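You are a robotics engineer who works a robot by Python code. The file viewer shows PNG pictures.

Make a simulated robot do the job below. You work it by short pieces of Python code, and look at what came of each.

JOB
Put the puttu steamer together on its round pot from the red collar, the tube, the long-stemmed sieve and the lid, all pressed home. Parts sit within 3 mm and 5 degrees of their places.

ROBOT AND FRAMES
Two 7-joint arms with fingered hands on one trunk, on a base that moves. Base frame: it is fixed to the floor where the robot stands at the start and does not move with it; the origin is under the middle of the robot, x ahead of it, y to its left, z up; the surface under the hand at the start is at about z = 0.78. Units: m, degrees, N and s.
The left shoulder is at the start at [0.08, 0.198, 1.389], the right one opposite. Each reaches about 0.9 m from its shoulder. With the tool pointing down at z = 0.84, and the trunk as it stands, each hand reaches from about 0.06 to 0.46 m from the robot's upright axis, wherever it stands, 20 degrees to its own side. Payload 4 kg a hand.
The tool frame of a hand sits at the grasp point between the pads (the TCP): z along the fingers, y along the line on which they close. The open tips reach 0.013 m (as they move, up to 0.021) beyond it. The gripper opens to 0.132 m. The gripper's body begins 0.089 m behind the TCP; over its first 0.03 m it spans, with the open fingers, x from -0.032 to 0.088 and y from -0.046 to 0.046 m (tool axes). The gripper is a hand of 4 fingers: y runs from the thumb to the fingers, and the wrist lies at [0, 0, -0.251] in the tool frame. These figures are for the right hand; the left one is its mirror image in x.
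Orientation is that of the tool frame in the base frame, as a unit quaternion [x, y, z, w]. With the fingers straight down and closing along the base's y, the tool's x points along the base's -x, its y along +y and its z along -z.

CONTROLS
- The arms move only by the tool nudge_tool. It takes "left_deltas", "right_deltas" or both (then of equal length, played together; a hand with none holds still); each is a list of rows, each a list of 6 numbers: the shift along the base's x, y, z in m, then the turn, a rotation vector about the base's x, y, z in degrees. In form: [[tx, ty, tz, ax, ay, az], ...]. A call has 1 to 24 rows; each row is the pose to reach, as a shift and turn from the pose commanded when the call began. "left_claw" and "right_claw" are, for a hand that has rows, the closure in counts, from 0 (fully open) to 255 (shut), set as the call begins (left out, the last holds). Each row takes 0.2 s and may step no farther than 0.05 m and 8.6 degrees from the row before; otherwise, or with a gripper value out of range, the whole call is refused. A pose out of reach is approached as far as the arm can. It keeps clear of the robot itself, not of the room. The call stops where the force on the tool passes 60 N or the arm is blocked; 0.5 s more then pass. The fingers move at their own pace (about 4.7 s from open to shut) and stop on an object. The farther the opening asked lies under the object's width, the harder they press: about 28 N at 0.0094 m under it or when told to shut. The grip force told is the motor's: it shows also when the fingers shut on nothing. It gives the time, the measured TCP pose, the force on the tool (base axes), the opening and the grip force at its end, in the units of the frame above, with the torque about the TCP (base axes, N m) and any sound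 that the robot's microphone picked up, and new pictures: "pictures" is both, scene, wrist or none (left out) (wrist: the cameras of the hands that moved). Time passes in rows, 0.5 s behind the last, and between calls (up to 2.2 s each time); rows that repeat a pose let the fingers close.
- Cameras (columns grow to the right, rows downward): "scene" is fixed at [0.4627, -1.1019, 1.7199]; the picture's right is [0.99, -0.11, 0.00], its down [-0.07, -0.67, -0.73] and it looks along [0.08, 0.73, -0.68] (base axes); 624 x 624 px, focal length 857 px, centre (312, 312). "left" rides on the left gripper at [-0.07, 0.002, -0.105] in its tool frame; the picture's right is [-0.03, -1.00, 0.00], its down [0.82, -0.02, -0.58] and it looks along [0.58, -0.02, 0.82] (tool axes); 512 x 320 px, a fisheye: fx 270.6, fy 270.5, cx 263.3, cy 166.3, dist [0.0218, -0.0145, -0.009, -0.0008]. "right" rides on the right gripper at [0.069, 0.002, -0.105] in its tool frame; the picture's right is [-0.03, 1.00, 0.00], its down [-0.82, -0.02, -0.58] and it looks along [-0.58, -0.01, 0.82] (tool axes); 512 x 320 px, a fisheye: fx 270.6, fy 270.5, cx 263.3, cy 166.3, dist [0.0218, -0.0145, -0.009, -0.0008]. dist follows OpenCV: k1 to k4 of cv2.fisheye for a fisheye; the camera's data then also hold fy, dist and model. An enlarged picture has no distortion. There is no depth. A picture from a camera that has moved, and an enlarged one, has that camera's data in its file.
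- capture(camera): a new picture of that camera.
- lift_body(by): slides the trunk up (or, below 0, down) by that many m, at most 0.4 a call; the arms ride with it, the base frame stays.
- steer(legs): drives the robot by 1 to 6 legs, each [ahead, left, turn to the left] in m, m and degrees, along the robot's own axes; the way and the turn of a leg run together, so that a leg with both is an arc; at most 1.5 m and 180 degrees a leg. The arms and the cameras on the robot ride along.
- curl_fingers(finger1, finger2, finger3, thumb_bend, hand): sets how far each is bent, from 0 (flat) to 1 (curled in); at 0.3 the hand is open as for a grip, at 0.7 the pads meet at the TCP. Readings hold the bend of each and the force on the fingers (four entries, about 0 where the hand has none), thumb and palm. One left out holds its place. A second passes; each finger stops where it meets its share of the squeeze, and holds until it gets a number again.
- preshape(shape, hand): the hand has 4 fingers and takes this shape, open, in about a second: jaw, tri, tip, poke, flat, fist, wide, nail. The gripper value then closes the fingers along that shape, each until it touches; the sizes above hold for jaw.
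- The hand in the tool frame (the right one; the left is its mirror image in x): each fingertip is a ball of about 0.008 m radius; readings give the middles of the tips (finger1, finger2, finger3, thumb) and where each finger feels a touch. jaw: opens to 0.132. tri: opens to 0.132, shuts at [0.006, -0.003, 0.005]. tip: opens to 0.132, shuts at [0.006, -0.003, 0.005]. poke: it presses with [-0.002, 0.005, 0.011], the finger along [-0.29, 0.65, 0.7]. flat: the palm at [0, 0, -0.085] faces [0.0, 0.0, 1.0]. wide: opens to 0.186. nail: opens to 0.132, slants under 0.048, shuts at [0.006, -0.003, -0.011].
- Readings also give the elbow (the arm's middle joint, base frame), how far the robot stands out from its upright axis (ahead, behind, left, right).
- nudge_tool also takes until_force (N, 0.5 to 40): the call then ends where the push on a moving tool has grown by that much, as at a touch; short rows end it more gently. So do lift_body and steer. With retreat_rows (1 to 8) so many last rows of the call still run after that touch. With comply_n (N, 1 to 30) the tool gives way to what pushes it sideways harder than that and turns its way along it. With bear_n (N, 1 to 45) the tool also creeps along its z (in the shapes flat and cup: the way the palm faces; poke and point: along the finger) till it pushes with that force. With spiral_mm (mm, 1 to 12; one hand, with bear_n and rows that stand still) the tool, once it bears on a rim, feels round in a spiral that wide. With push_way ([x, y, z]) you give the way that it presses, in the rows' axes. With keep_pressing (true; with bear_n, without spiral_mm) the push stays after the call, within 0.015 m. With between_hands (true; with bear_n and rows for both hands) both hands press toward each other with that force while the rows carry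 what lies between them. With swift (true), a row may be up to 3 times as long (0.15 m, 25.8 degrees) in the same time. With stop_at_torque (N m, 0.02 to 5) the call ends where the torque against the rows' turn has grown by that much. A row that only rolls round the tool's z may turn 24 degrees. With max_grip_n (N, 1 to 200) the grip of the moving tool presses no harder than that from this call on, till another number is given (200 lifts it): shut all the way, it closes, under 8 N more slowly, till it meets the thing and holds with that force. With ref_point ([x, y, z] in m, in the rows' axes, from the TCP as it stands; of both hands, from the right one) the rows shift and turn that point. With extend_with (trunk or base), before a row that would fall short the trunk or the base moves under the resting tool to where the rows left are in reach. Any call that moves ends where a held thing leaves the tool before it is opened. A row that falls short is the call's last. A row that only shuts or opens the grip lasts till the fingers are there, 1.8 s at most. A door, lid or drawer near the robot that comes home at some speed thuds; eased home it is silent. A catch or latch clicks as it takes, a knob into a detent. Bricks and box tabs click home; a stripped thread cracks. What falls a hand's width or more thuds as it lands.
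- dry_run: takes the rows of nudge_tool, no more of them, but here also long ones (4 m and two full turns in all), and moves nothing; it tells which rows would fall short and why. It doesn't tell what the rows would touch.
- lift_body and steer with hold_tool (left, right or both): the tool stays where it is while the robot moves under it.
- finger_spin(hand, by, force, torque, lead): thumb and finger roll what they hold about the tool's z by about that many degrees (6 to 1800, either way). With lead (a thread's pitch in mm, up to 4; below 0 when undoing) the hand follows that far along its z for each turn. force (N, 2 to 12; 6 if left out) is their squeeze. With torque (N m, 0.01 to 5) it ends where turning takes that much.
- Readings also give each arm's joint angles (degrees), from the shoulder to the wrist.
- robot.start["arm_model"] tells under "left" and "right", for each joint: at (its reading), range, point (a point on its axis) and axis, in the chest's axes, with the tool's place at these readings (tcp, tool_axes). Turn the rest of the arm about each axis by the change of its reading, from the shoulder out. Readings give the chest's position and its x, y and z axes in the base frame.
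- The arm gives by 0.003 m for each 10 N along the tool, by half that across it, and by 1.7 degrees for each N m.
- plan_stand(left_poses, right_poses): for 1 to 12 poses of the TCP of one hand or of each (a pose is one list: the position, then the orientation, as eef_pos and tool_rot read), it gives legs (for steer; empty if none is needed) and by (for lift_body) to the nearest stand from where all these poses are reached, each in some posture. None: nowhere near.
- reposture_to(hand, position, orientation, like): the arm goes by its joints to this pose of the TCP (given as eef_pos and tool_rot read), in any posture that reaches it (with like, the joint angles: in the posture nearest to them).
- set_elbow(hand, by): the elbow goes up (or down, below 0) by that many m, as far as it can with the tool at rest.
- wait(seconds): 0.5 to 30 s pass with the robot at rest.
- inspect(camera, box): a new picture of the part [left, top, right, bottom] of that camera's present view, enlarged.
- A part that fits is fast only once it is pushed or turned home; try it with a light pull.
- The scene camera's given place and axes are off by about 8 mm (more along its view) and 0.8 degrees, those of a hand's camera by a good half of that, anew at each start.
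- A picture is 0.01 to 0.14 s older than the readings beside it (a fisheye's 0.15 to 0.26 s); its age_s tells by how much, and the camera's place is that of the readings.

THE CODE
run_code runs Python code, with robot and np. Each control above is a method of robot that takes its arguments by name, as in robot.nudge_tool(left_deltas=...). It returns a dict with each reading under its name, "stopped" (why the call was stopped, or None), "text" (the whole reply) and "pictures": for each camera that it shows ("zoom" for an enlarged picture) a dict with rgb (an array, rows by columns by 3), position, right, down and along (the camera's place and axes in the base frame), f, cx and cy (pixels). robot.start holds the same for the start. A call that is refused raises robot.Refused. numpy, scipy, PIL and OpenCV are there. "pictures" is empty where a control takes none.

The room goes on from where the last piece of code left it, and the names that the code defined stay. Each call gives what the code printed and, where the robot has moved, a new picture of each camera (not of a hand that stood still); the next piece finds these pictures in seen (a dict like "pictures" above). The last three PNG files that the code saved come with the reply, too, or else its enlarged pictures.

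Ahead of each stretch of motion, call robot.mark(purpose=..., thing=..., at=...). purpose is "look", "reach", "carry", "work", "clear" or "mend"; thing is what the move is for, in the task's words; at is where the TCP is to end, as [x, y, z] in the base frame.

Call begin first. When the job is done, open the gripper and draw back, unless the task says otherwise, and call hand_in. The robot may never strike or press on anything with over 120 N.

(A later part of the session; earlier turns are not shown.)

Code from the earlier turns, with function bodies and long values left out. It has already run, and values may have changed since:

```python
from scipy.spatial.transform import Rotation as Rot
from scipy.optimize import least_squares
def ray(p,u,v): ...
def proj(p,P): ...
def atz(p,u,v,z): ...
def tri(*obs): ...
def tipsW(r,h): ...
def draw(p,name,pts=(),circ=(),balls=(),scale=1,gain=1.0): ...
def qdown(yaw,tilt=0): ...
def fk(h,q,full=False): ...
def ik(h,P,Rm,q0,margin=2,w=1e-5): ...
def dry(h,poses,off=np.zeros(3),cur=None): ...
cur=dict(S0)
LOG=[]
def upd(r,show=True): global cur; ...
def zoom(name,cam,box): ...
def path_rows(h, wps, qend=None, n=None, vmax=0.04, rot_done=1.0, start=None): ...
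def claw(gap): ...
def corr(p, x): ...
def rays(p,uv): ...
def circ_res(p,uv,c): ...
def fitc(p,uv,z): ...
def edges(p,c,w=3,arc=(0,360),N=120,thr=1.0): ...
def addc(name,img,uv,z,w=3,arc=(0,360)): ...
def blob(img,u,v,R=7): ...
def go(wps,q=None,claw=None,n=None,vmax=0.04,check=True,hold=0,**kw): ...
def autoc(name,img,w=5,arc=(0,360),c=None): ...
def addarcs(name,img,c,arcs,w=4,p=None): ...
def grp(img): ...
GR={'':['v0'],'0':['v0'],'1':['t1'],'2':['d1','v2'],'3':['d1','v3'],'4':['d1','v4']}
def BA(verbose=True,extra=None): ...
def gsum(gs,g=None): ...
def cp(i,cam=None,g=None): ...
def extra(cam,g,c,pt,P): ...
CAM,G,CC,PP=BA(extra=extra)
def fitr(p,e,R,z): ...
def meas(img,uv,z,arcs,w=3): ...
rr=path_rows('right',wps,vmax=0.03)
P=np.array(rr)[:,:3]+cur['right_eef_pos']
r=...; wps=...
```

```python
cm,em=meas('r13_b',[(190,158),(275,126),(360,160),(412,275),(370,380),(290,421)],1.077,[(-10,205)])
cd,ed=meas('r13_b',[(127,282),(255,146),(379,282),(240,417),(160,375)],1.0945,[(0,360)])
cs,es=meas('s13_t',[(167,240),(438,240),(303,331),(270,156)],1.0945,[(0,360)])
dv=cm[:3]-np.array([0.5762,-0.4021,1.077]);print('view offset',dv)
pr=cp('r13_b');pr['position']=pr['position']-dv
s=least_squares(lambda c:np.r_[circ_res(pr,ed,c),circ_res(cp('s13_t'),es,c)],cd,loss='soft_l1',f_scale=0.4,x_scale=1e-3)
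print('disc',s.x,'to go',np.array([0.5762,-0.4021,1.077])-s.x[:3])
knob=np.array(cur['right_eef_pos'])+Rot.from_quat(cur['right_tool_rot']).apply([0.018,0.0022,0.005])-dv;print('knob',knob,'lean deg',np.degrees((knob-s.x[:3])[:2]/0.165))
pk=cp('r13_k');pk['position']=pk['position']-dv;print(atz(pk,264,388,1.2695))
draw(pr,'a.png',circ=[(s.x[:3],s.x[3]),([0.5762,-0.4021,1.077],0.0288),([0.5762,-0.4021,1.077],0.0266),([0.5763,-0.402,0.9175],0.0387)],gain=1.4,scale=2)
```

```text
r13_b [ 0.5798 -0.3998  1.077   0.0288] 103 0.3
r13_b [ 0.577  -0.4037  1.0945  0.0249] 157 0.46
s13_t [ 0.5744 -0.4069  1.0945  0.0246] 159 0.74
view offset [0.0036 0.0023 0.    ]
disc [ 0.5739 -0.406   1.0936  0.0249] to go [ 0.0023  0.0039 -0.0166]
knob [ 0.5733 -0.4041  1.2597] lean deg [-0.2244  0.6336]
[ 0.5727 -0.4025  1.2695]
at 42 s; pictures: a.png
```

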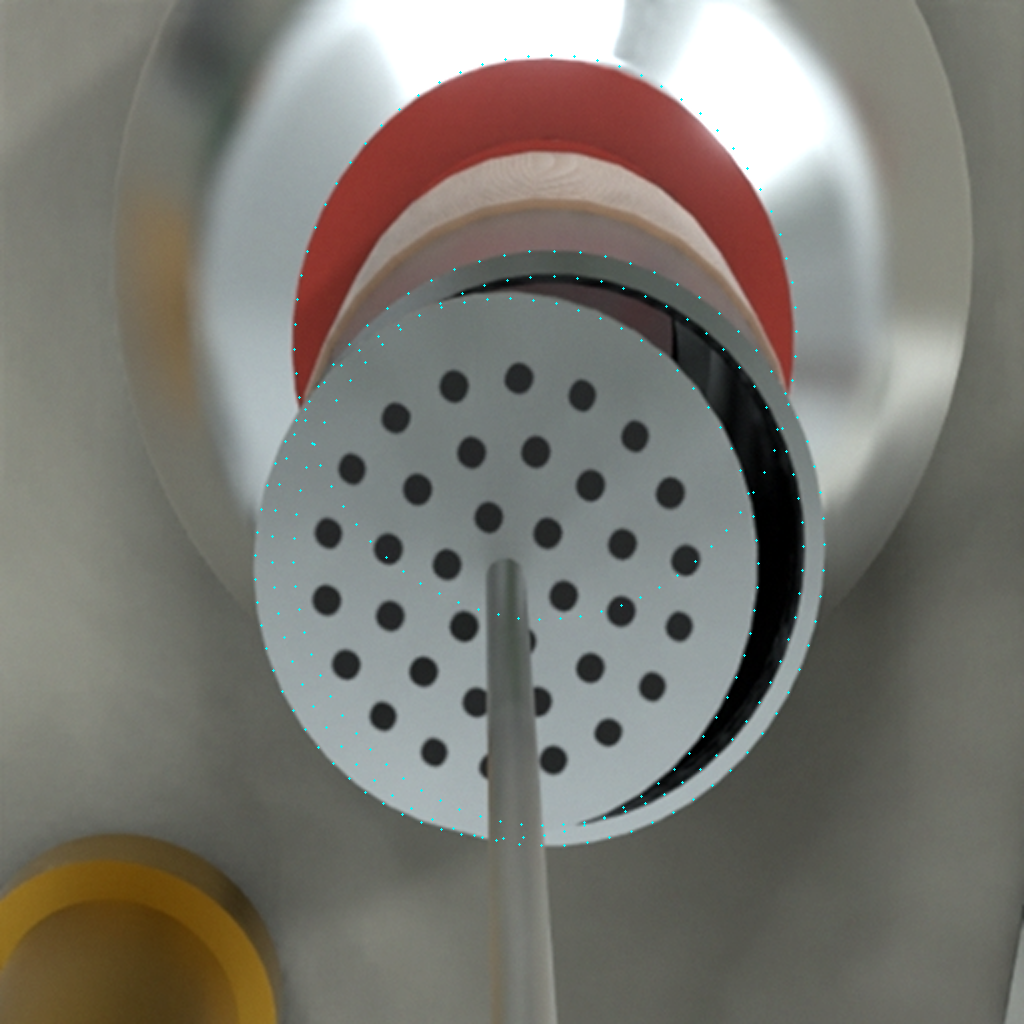

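```python
rows=[[0.0015,0.001,-0.004,0.5,0,0],[0.0023,0.0017,-0.010,0.75,0,0]]
r=upd(robot.nudge_tool(right_deltas=rows))
S14=dict(cur);GR['14']=['d2']
zoom('r14_b','right',[222,8,308,94]);zoom('s14_t','scene',[295,255,399,359])
```

```text
stopped: None
  clock 43.1
  right_eef_pos [0.5967, -0.4039, 1.2553]
  right_tool_rot [0.068, 0.998, 0.004, -0.003]
  right_wrist_force [0.1, 0.5, -0.9]
  right_wrist_torque [-0.01, -0.04, -0.01]
  right_finger_gap 0.0059
  right_finger_force 14.8
  right_fingertips [[0.018, 0.0141, 0.0047], [-0.0186, 0.0049, 0.0038], [-0.0179, -0.005, 0.0041], [0.0182, -0.0095, 0.0054]]
  right_finger forces [13.9, 0.0, 0.0, 0.0, 13.9, 0.0]
  right_joint angles [20.7, 52.9, 50.4, 13.4, 110.4, 159.3, 7.3]
  robot x, y, heading [-0.0292, -0.0031, -0.1]
  chest position [-0.0244, -0.0048, 1.432]
  * right_touch [[0.0174, 0.0094, 0.0048], None, None, [0.0176, -0.0053, 0.0052]]
  * right joints allow a turn about the tool's z of [160.0, -190.0]
at 43 s; pictures: scene, right, 132_zoom.png, 133_zoom.png
```

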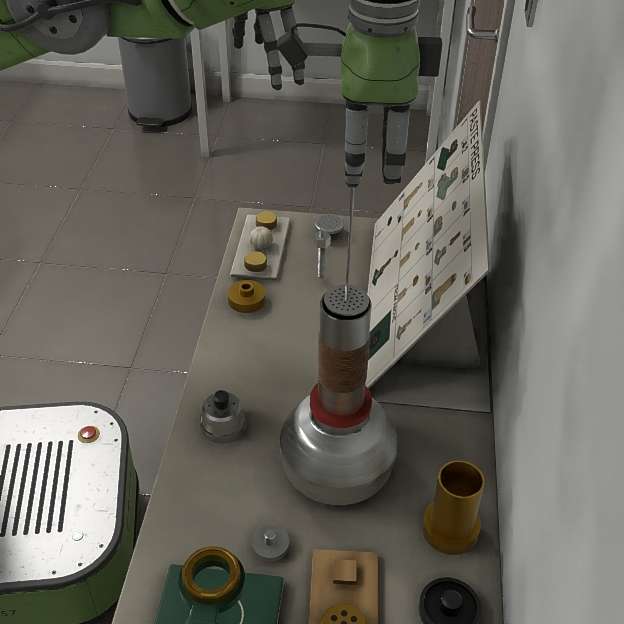

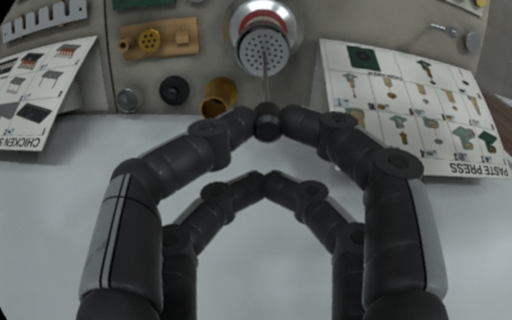

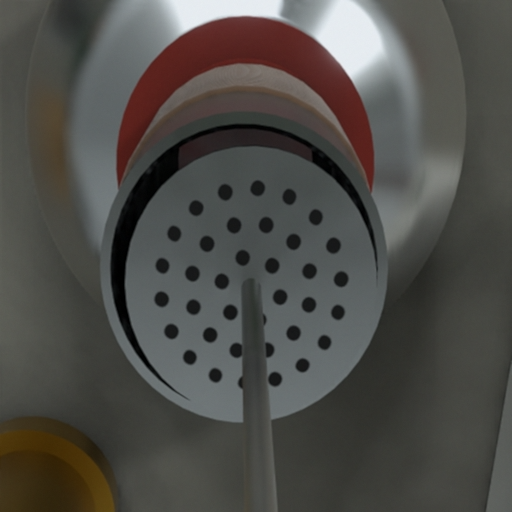

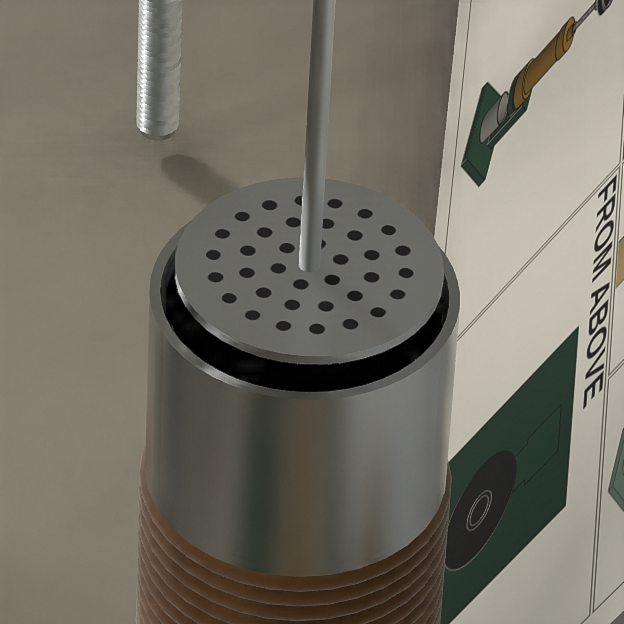

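```python
cm,em=meas('r14_b',[(101,262),(248,112),(387,262),(140,155),(350,155)],1.077,[(45,315)])
cd,ed=meas('r14_b',[(125,282),(253,146),(377,270),(160,375),(180,170)],1.0843,[(100,320)])
cs,es=meas('s14_t',[(175,266),(444,266),(310,357),(290,179)],1.0843,[(0,360)])
dv=cm[:3]-np.array([0.5762,-0.4021,1.077]);print('view offset',dv)
pr=cp('r14_b');pr['position']=pr['position']-dv
s=least_squares(lambda c:np.r_[circ_res(pr,ed,c),circ_res(cp('s14_t'),es,c)],cd,loss='soft_l1',f_scale=0.4,x_scale=1e-3)
d=np.array([0.5762,-0.4021,1.077])-s.x[:3];print(d)
assert np.linalg.norm(d[:2])<0.0025
dx,dy=float(d[0]),float(d[1])
zs=[0.002,0.005,0.008,0.012,0.017,0.025,0.04,0.06,0.08,0.10,0.12,0.135,0.145,0.150,0.154,0.158,0.161,0.164,0.167]
r=upd(robot.nudge_tool(right_deltas=[[dx,dy,-z,0,0,0] for z in zs],until_force=4))
```

```text
r14_b [ 0.5782 -0.4017  1.077   0.029 ] 128 0.36
r14_b [ 0.5794 -0.4004  1.0843  0.025 ] 110 0.46
s14_t [ 0.5767 -0.4026  1.0843  0.0247] 141 0.52
view offset [0.002  0.0004 0.    ]
[-0.0009 -0.0011 -0.0058]
stopped: stopped in row 19 (right hand): the force on the tool changed by as much as was asked; the commanded pose now lies on the row's line, as far along as the tool got
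  clock 50.9
  right_eef_pos [0.595, -0.4054, 1.0954]
  right_tool_rot [0.068, 0.998, 0.008, -0.002]
  right_wrist_force [0.2, 0.3, 0.6]
  right_wrist_torque [-0.04, 0.01, 0.01]
  right_finger_gap 0.0057
  right_finger_force 14.8
  right_fingertips [[0.0172, 0.0133, 0.0042], [-0.0186, 0.0049, 0.0038], [-0.0179, -0.005, 0.0041], [0.0182, -0.0095, 0.0054]]
  right_finger forces [14.4, 0.1, 0.0, 0.1, 14.8, 0.0]
  right_joint angles [21.0, 40.0, 31.0, 38.5, 125.5, 141.9, 21.7]
  robot x, y, heading [-0.0292, -0.0031, -0.1]
  chest position [-0.024, -0.0051, 1.432]
  * right_touch [[0.018, 0.0078, 0.0043], None, None, [0.0184, -0.0058, 0.0049]]
  * right joints allow a turn about the tool's z of [160.0, -200.0]
  * stopped in row 19 (right hand) the force on the tool changed by as much as was asked; the commanded pose now lies on the row's line, as far along as the tool got
at 51 s; pictures: scene, right
```

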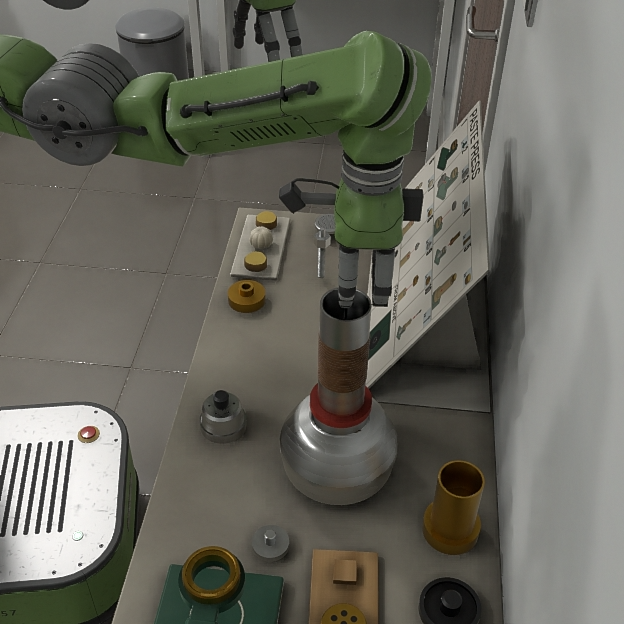

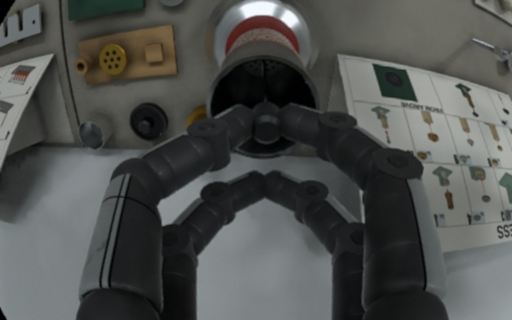

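```python
S15=dict(cur);GR['15']=['d2']
zoom('r15_k','right',[185,15,345,175]);zoom('s15_t','scene',[295,240,399,344])
draw(cp('r15_k'),'a.png',circ=[([0.5762,-0.4021,1.077],0.0288)],gain=3,scale=2)
draw(cp('s15_t'),'b.png',circ=[([0.5762,-0.4021,1.077],0.0288)],gain=1.8)
```

```text
at 51 s; pictures: a.png, b.png
```

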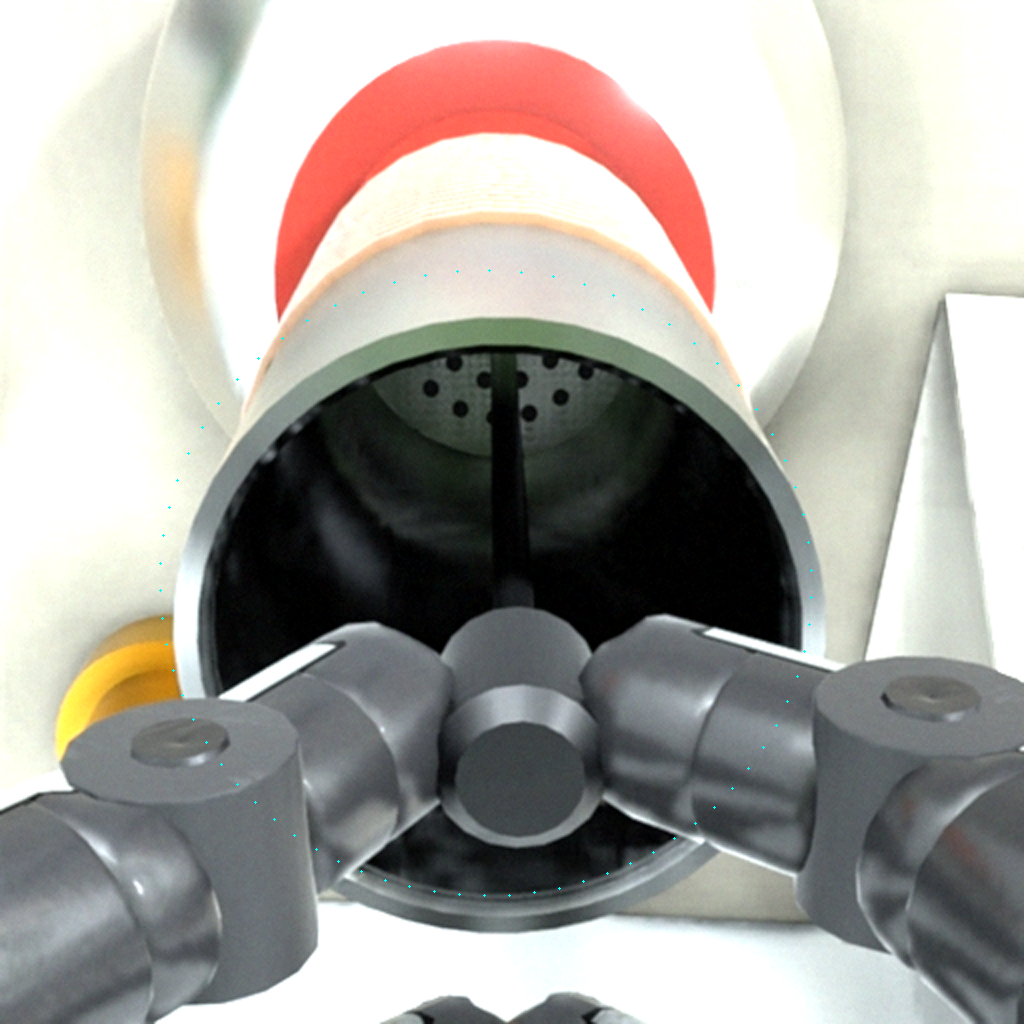

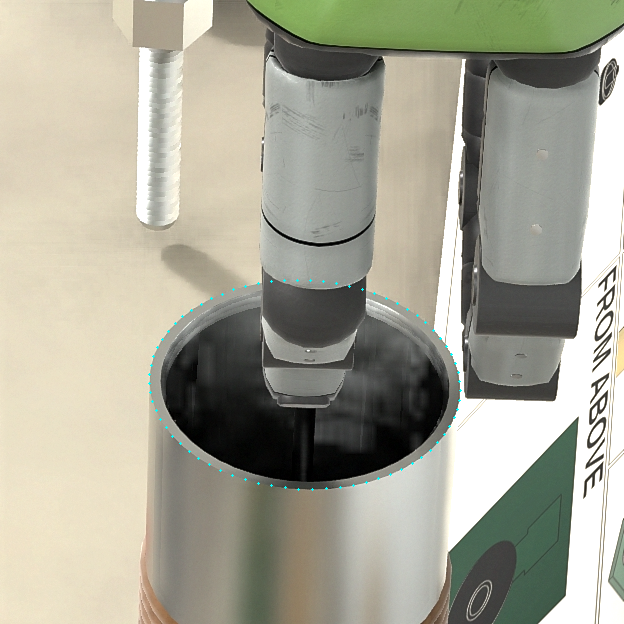

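```python
robot.mark(purpose='work',thing='long-stemmed sieve',at=[0.595,-0.4064,1.093])
r=upd(robot.nudge_tool(right_deltas=[[0,-0.001,-z,0,0,0] for z in (0.0015,0.003,0.0045,0.006,0.0075,0.009)],until_force=12))
zoom('r16_k','right',[185,15,345,175]);GR['16']=['d2']
draw(cp('r16_k'),'a.png',circ=[([0.5762,-0.4021,1.077],0.0288)],gain=3,scale=2)
```

```text
stopped: stopped in row 6 (right hand): the force on the tool changed by as much as was asked; the commanded pose now lies on the row's line, as far along as the tool got
  clock 53.0
  right_eef_pos [0.5957, -0.4063, 1.0964]
  right_tool_rot [0.068, 0.998, 0.008, -0.002]
  right_wrist_force [0.5, 0.5, 3.3]
  right_wrist_torque [0.0, 0.07, -0.01]
  right_finger_gap 0.0058
  right_finger_force 15.1
  right_fingertips [[0.0172, 0.0133, 0.0042], [-0.0186, 0.0049, 0.0038], [-0.0179, -0.005, 0.0041], [0.0182, -0.0095, 0.0054]]
  right_finger forces [15.4, 0.0, 0.0, 0.0, 15.1, 0.1]
  right_joint angles [21.1, 40.5, 30.5, 38.4, 125.7, 141.5, 21.9]
  robot x, y, heading [-0.0292, -0.0031, -0.1]
  chest position [-0.0243, -0.0048, 1.4319]
  * right_touch [[0.0181, 0.0079, 0.004], None, None, [0.019, -0.0051, 0.0051]]
  * right joints allow a turn about the tool's z of [160.0, -200.0]
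  * stopped in row 6 (right hand) the force on the tool changed by as much as was asked; the commanded pose now lies on the row's line, as far along as the tool got
at 53 s; pictures: scene, a.png
```

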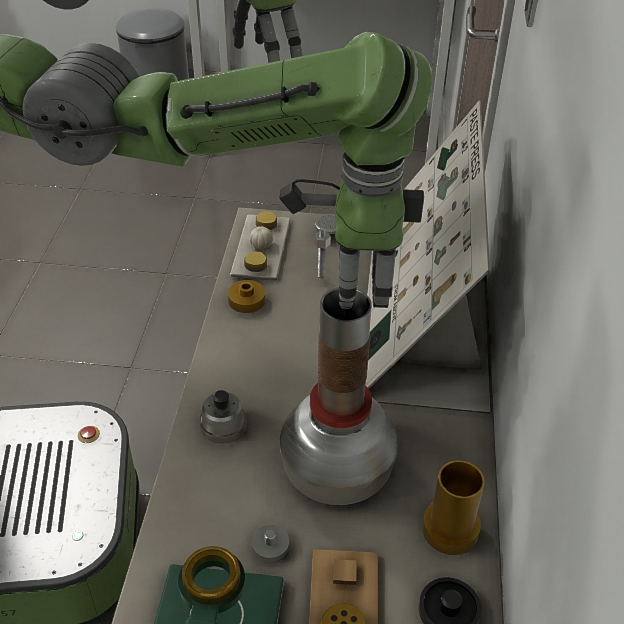

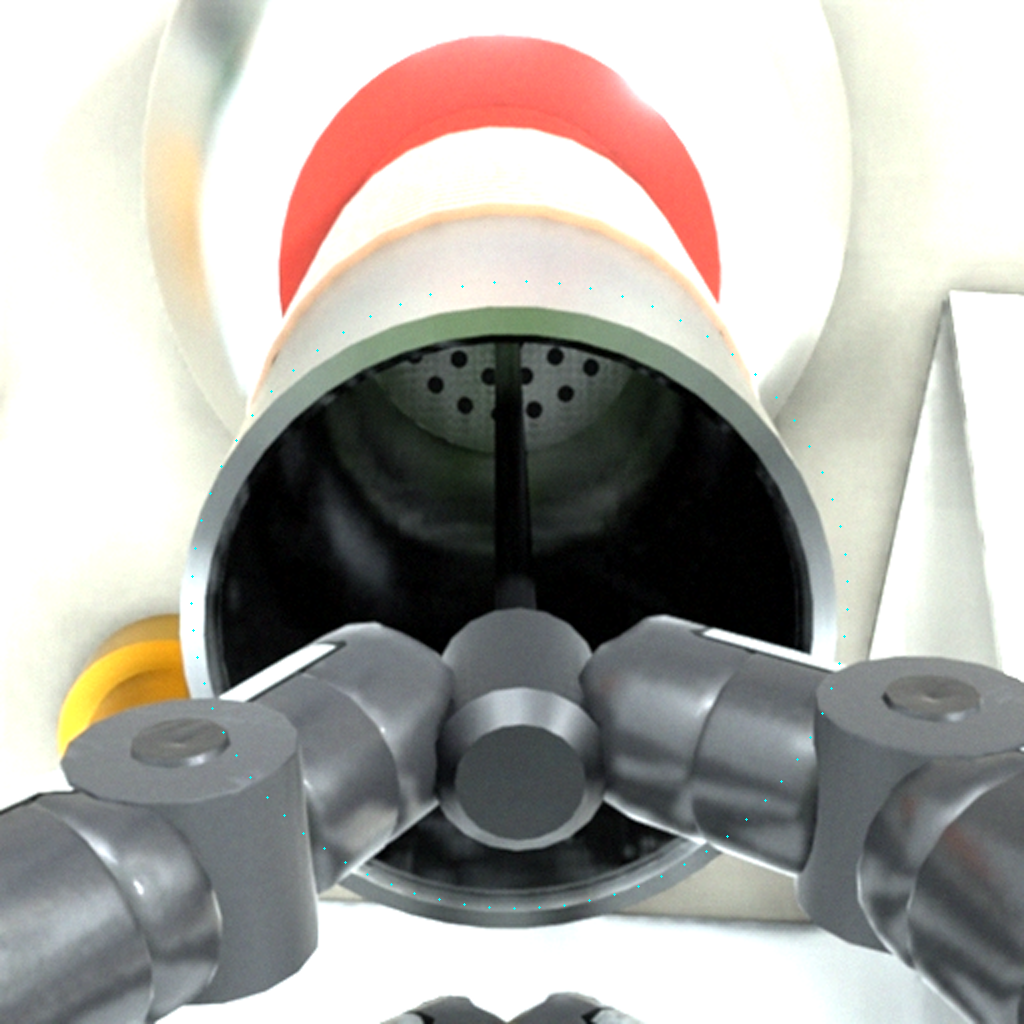

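```python
r=upd(robot.nudge_tool(right_deltas=[[0,0,z,0,0,0] for z in (0.002,0.004,0.004,0.004)]))
zoom('r17_k','right',[185,15,345,175]);GR['17']=['d2']
draw(cp('r17_k'),'a.png',gain=3,scale=2)
print('collar shadow',fitc(cp('l_collar'),[(428,190),(320,66),(225,110),(400,275),(395,100)],0.7825)-CC['collar'])
print('disc shadow',fitc(cp('s_sieve'),[(347,525),(325,575),(270,601),(338,488)],0.7825)-CC['disc'])
```

```text
stopped: None
  clock 54.0
  right_eef_pos [0.5931, -0.4077, 1.0982]
  right_tool_rot [0.068, 0.998, 0.007, -0.002]
  right_wrist_force [0.3, -0.3, -1.4]
  right_wrist_torque [-0.01, -0.02, 0.02]
  right_finger_gap 0.0057
  right_finger_force 15.3
  right_fingertips [[0.0172, 0.0133, 0.0042], [-0.0186, 0.0049, 0.0038], [-0.0179, -0.005, 0.0041], [0.0182, -0.0095, 0.0054]]
  right_finger forces [14.7, 0.1, 0.1, 0.1, 14.8, 0.1]
  right_joint angles [21.2, 40.0, 31.3, 38.4, 125.2, 142.2, 21.3]
  robot x, y, heading [-0.0292, -0.0031, -0.1]
  chest position [-0.0246, -0.0047, 1.432]
  * left_mean force [0.1, -0.11, -0.12]
  * right_mean force [-0.06, -0.18, -0.6]
  * right_touch [[0.0182, 0.0083, 0.0041], None, None, [0.0179, -0.0051, 0.0053]]
  * right joints allow a turn about the tool's z of [160.0, -200.0]
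collar shadow [ 0.0136 -0.0221 -0.0222 -0.0003]
disc shadow [ 0.005  -0.0007 -0.0048 -0.0009]
at 54 s; pictures: scene, a.png
```

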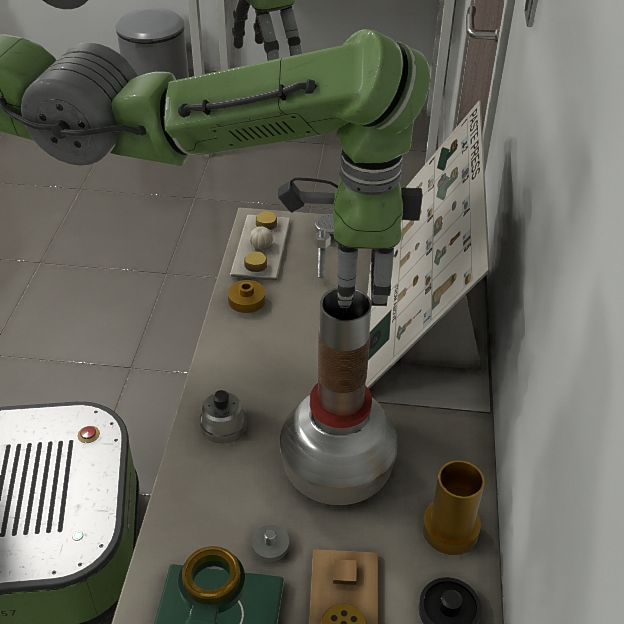

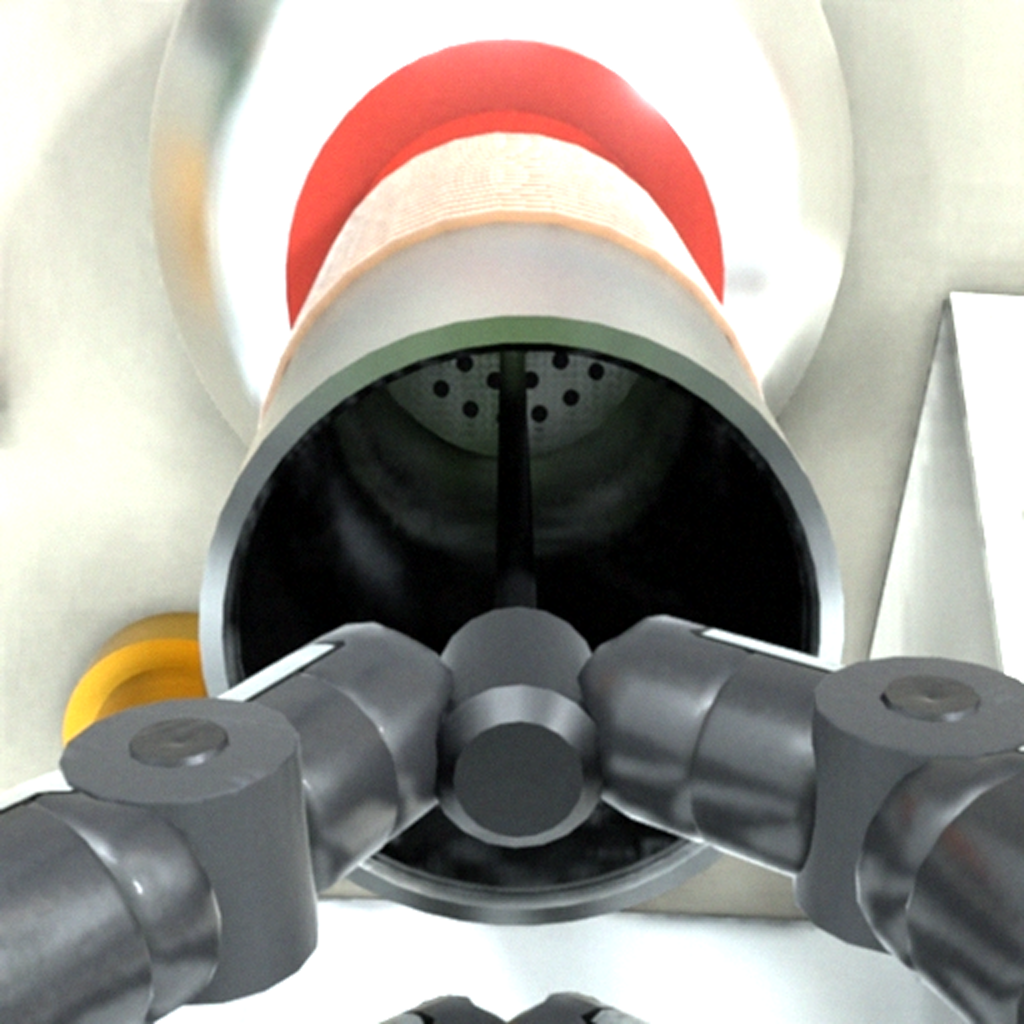

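```python
robot.mark(purpose='work',thing='long-stemmed sieve',at=[0.5942,-0.4072,1.095])
r=upd(robot.nudge_tool(right_deltas=[[0,0,z,0,0,0] for z in (0.008,0.018,0.020,0.010,0.002,-0.001)],right_claw=255,max_grip_n=24))
r=upd(robot.nudge_tool(right_deltas=[[0,0,-z,0,0,0] for z in (0.002,0.004,0.006,0.008,0.010,0.012,0.014,0.016,0.018)],until_force=24))
zoom('r18_k','right',[185,15,345,175]);GR['18']=['d2']
draw(cp('r18_k'),'a.png',gain=3,scale=2)
```

```text
stopped: None
  clock 55.5
  right_eef_pos [0.5949, -0.4068, 1.097]
  right_tool_rot [0.068, 0.998, 0.007, -0.002]
  right_wrist_force [-0.3, -0.4, -0.9]
  right_wrist_torque [-0.05, 0.02, 0.0]
  right_finger_gap 0.0052
  right_finger_force 23.9
  right_fingertips [[0.0172, 0.0133, 0.0042], [-0.0186, 0.0049, 0.0038], [-0.0185, -0.005, 0.0021], [0.0182, -0.0095, 0.0054]]
  right_finger forces [21.9, 0.0, 0.0, 0.1, 22.2, 0.0]
  right_joint angles [21.1, 39.9, 31.0, 38.7, 125.2, 142.2, 21.3]
  robot x, y, heading [-0.0292, -0.0031, -0.1]
  chest position [-0.0244, -0.0049, 1.432]
  * right_touch [[0.018, 0.0074, 0.0029], None, None, [0.0192, -0.0055, 0.0049]]
  * right joints allow a turn about the tool's z of [160.0, -200.0]
stopped: None
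  clock 57.7
  right_eef_pos [0.5943, -0.406, 1.0935]
  right_tool_rot [0.068, 0.998, 0.006, 0.0]
  right_wrist_force [-1.3, -0.8, 23.1]
  right_wrist_torque [0.1, 0.43, 0.01]
  right_finger_gap 0.0063
  right_finger_force 24.0
  right_fingertips [[0.0182, 0.0146, 0.0038], [-0.0186, 0.0049, 0.0038], [-0.0185, -0.005, 0.0021], [0.0187, -0.009, 0.0044]]
  right_finger forces [27.6, 0.1, 0.0, 0.1, 28.1, 0.1]
  right_joint angles [21.1, 41.6, 28.2, 38.7, 126.9, 139.8, 23.2]
  robot x, y, heading [-0.0292, -0.0031, -0.1]
  chest position [-0.0285, -0.0021, 1.4309]
  * right_touch [[0.0183, 0.0092, 0.004], None, None, [0.0182, -0.0038, 0.0033]]
  * right joints allow a turn about the tool's z of [150.0, -210.0]
at 58 s; pictures: scene, right, a.png
```

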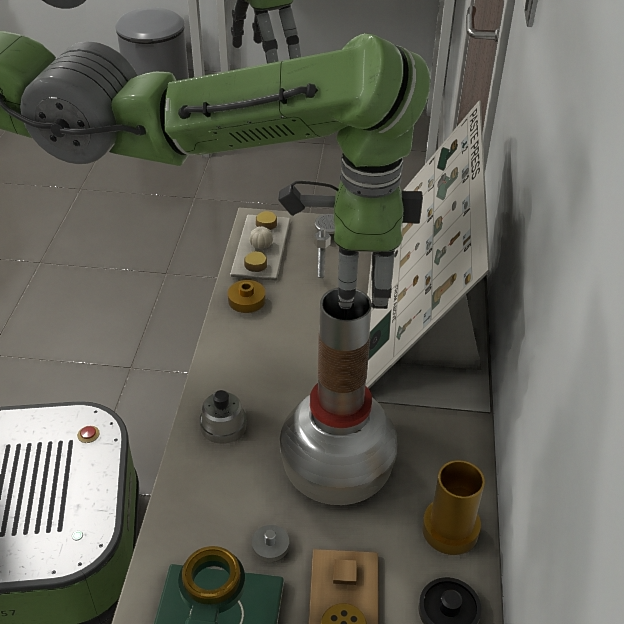

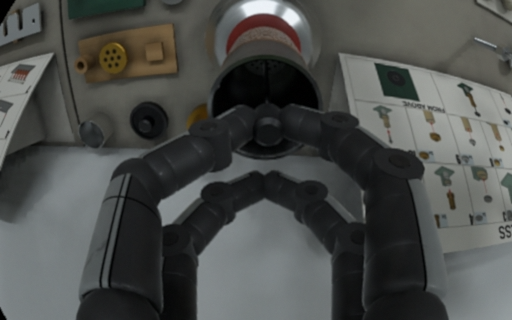

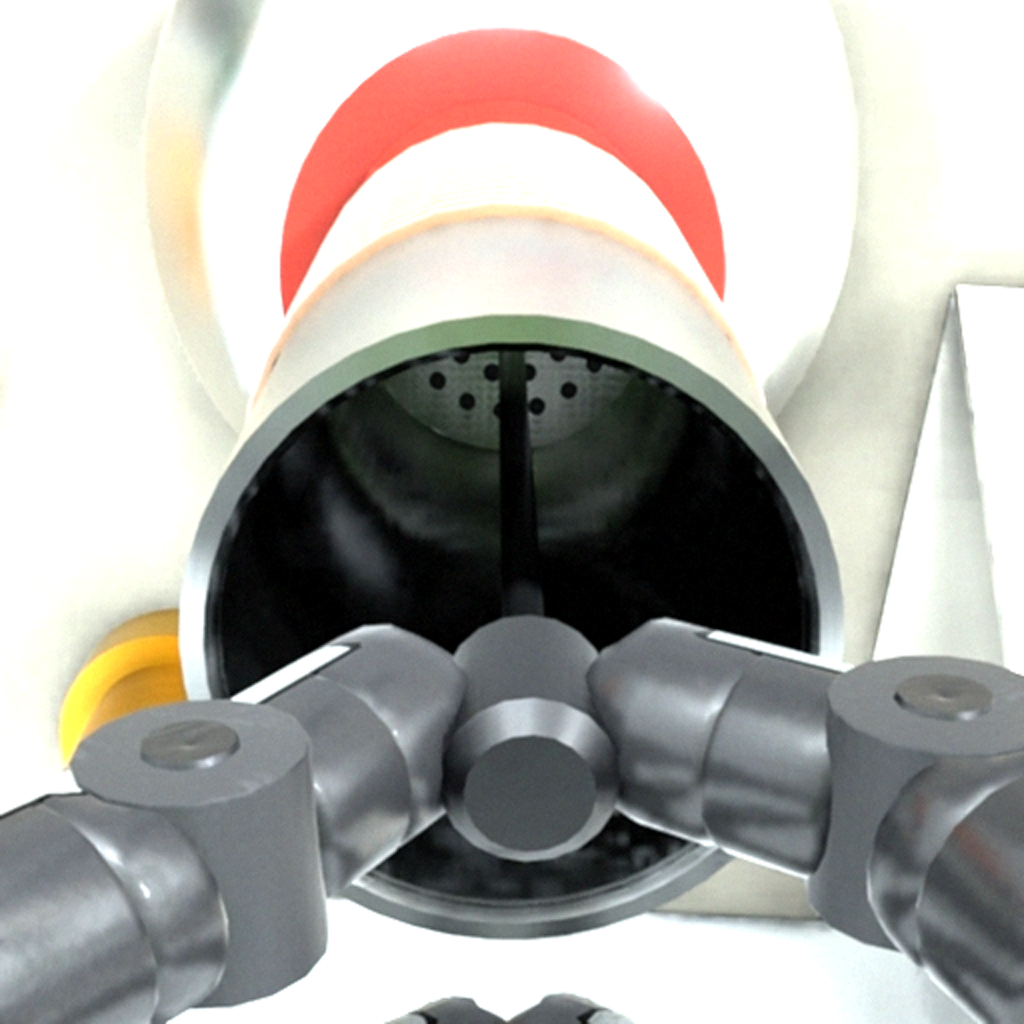

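```python
r=upd(robot.nudge_tool(right_deltas=[[0,-0.0005,-z,0,0,0] for z in (0.002,0.004,0.006)]))
r=upd(robot.nudge_tool(right_deltas=[[0,0.0005*k,z,0,0,0] for k,z in ((0.3,0.008),(0.6,0.016),(1,0.022),(1,0.0255),(1,0.0255),(1,0.0255))]))
zoom('r19_k','right',[185,15,345,175]);GR['19']=['d2']
draw(cp('r19_k'),'a.png',gain=3,scale=2)
```

```text
stopped: stopped in row 3 (right hand): the held thing left the tool; the commanded pose is now the measured one
  clock 59.0
  right_eef_pos [0.5927, -0.4064, 1.0741]
  right_tool_rot [0.068, 0.998, 0.008, -0.001]
  right_wrist_force [2.1, -0.3, 0.0]
  right_wrist_torque [0.01, 0.04, -0.03]
  right_finger_gap 0.0029
  right_finger_force 0.0
  right_fingertips [[0.0177, 0.005, 0.0011], [-0.0186, 0.0049, 0.0038], [-0.0185, -0.005, 0.0021], [0.0185, -0.0031, 0.0035]]
  right_finger forces [0.0, 0.0, 0.0, 0.0, 0.1, 0.0]
  right_joint angles [21.2, 39.9, 27.1, 40.5, 128.5, 137.8, 24.6]
  robot x, y, heading [-0.0292, -0.0031, -0.1]
  chest position [-0.0246, -0.0042, 1.4297]
  * right joints allow a turn about the tool's z of [150.0, -210.0]
  * stopped in row 3 (right hand) the held thing left the tool; the commanded pose is now the measured one
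stopped: None
  clock 60.7
  right_eef_pos [0.5942, -0.4054, 1.0985]
  right_tool_rot [0.068, 0.998, 0.008, -0.002]
  right_wrist_force [0.2, 0.2, 0.1]
  right_wrist_torque [0.0, 0.04, -0.02]
  right_finger_gap 0.0
  right_finger_force 18.1
  right_fingertips [[0.0173, 0.0071, 0.0048], [-0.0178, 0.0054, 0.0049], [-0.0175, -0.0058, 0.0044], [0.0176, -0.0023, 0.0043]]
  right_finger forces [0.0, 0.1, 0.1, 0.0, 0.0, 0.0]
  right_joint angles [21.1, 40.3, 30.9, 38.7, 125.0, 142.5, 21.1]
  robot x, y, heading [-0.0292, -0.0031, -0.1]
  chest position [-0.0245, -0.0046, 1.4301]
  * left_mean force [-0.06, 0.04, -0.11]
  * right_mean force [0.06, -0.07, -0.18]
  * right joints allow a turn about the tool's z of [160.0, -200.0]
at 61 s; pictures: scene, right, a.png
```

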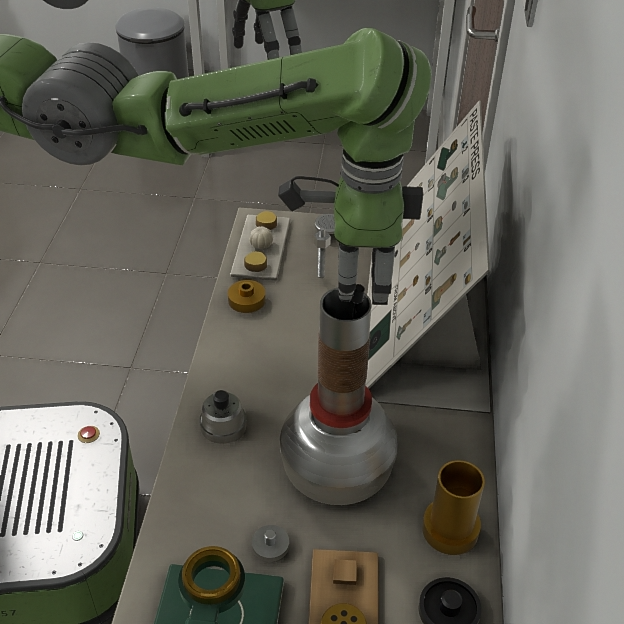

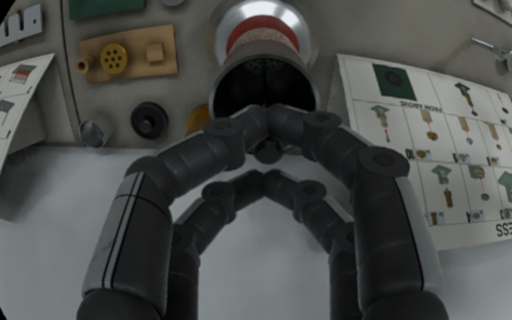

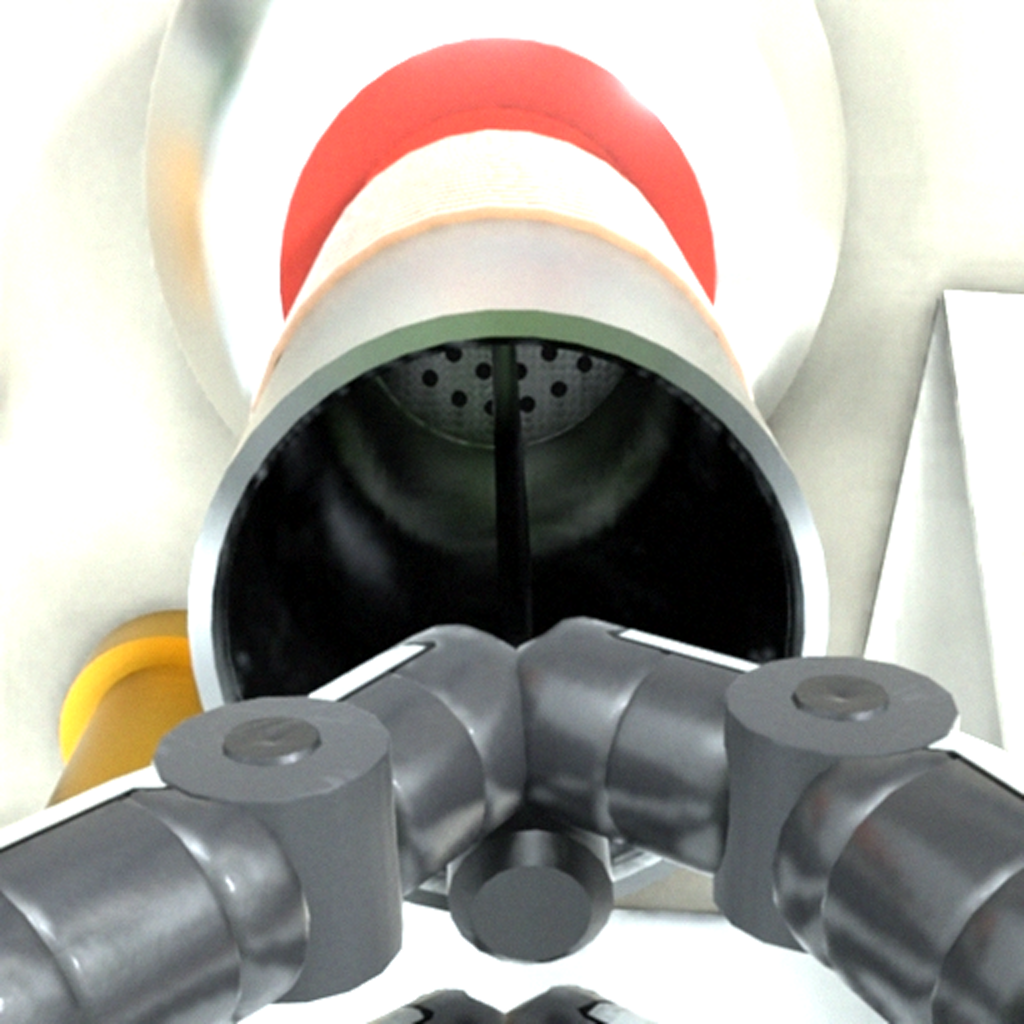

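```python
print(LOG[-2]['text'].split('\n')[-2:], [k for k in LOG[-2] if 'heard' in k],[k for k in LOG[-1] if 'heard' in k])
zoom('s19_t','scene',[295,240,399,344]);zoom('s19_c','scene',[290,345,394,449])
draw(cp('s19_t'),'a.png',circ=[([0.5762,-0.4021,1.077],0.0288)],gain=1.8)
draw(cp('s19_c'),'b.png',circ=[([0.5763,-0.4019,0.9175],0.0387)],gain=1.5)
```

```text
['chest axes: [[1.0, 0.0001, -0.0022], [-0.0001, 1.0, 0.0004], [0.0022, -0.0004, 1.0]]', 'stopped in row 3 (right hand): the held thing left the tool; the commanded pose is now the measured one'] [] []
at 61 s; pictures: a.png, b.png
```

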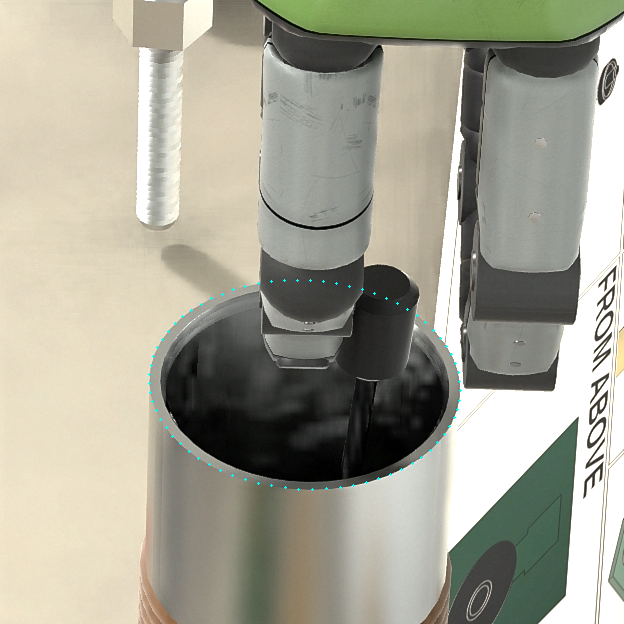

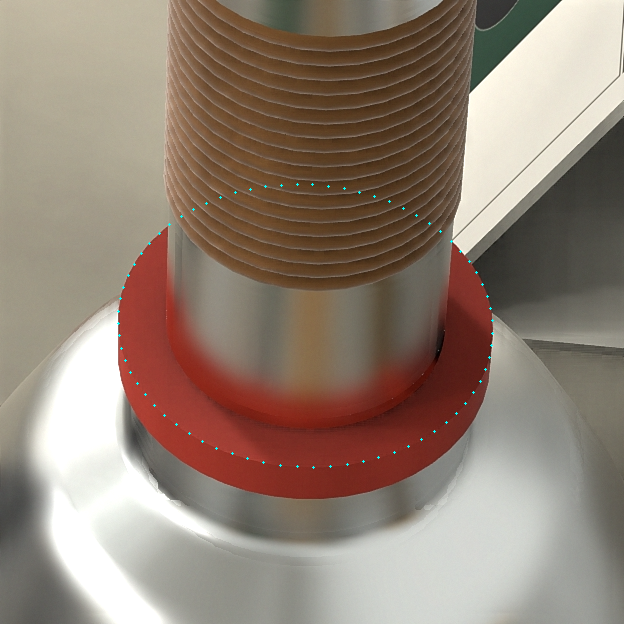

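```python
robot.mark(purpose='mend',thing='long-stemmed sieve',at=[0.594,-0.4054,1.0985])
r=upd(robot.nudge_tool(right_deltas=[[0,0,0,0,0,0]],right_claw=claw(0.032),max_grip_n=200))
S20=dict(cur);GR['20']=['d2']
zoom('r20_k','right',[185,15,345,175]);zoom('s20_t','scene',[295,240,399,344])
draw(cp('r20_k'),'a.png',gain=3,scale=2)
draw(cp('s20_t'),'b.png',circ=[([0.5762,-0.4021,1.077],0.0288),([0.5762,-0.4021,1.0805],0.0068)],gain=1.8)
```

```text
stopped: None
  clock 61.7
  right_eef_pos [0.5941, -0.4054, 1.0986]
  right_tool_rot [0.068, 0.998, 0.008, -0.002]
  right_wrist_force [-0.1, -0.5, 0.3]
  right_wrist_torque [0.02, -0.02, 0.01]
  right_finger_gap 0.031
  right_finger_force 0.0
  right_fingertips [[0.0191, 0.0237, 0.005], [-0.018, 0.0238, 0.0054], [-0.0184, -0.0241, 0.0055], [0.0185, -0.0243, 0.0054]]
  right_finger forces [0.0, 0.0, 0.1, 0.1, 0.0, 0.0]
  right_joint angles [21.1, 40.3, 30.9, 38.7, 125.0, 142.6, 21.1]
  robot x, y, heading [-0.0292, -0.0031, -0.1]
  chest position [-0.0245, -0.0046, 1.4301]
  * left_mean force [-0.17, -0.08, -0.07]
  * right_mean force [0.15, 0.01, 0.04]
  * right joints allow a turn about the tool's z of [160.0, -200.0]
at 62 s; pictures: scene, right, a.png, b.png
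```

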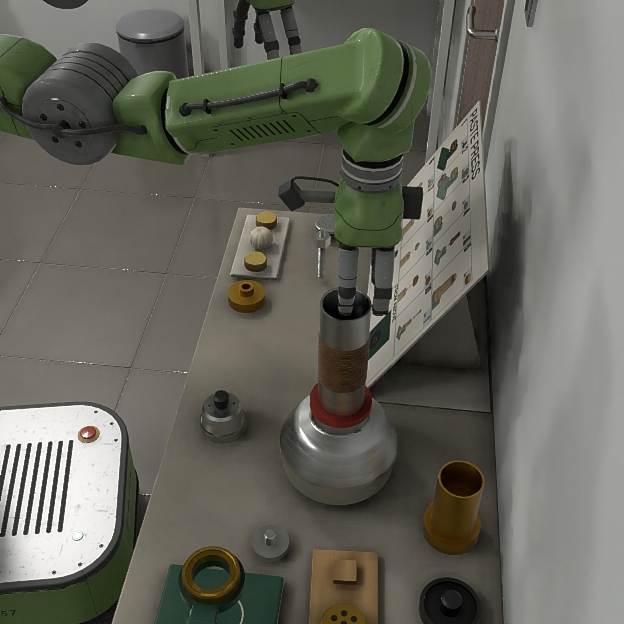

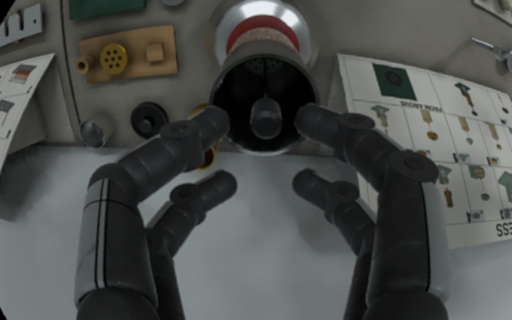

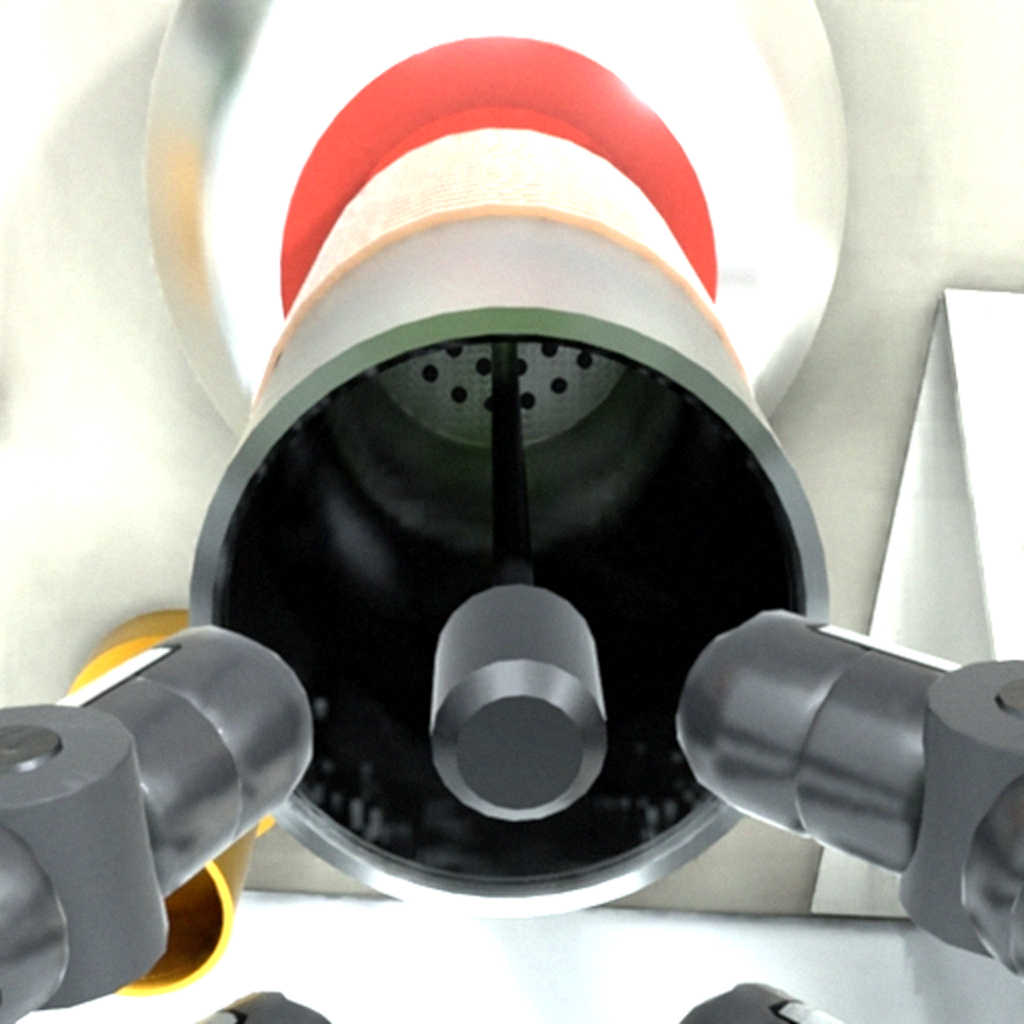

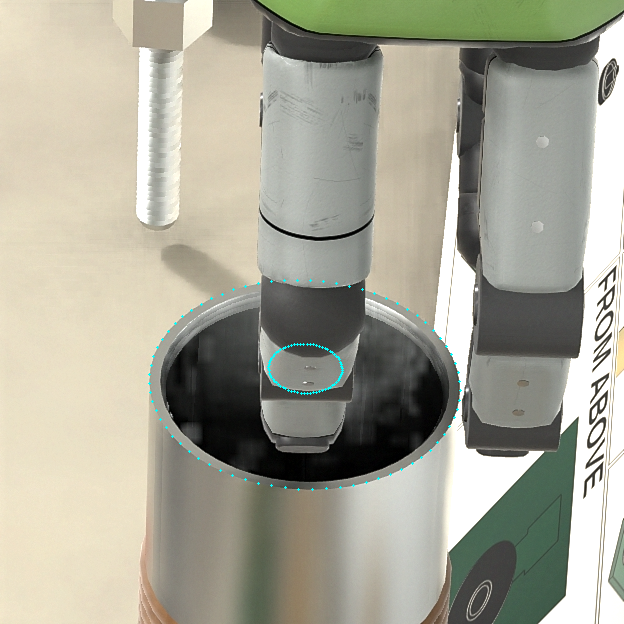

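```python
zoom('s20_lid','scene',[185,378,261,454])
L=np.array([0.4261,-0.3185,0])
prof=[(0.7825,0.0325),(0.797,0.0325),(0.80,0.0295),(0.823,0.027),(0.827,0.024)]
draw(cp('s20_lid'),'a.png',circ=[(L+[0,0,z],R) for z,R in prof],gain=1.6,scale=2)
draw(cp('r2_lid'),'b.png',circ=[(L+[0,0,z],R) for z,R in prof],gain=1.6,scale=2)
draw(cp('r11_lid'),'c.png',circ=[(L+[0,0,z],R) for z,R in prof],gain=1.6)
```

```text
at 62 s; pictures: a.png, b.png, c.png
```

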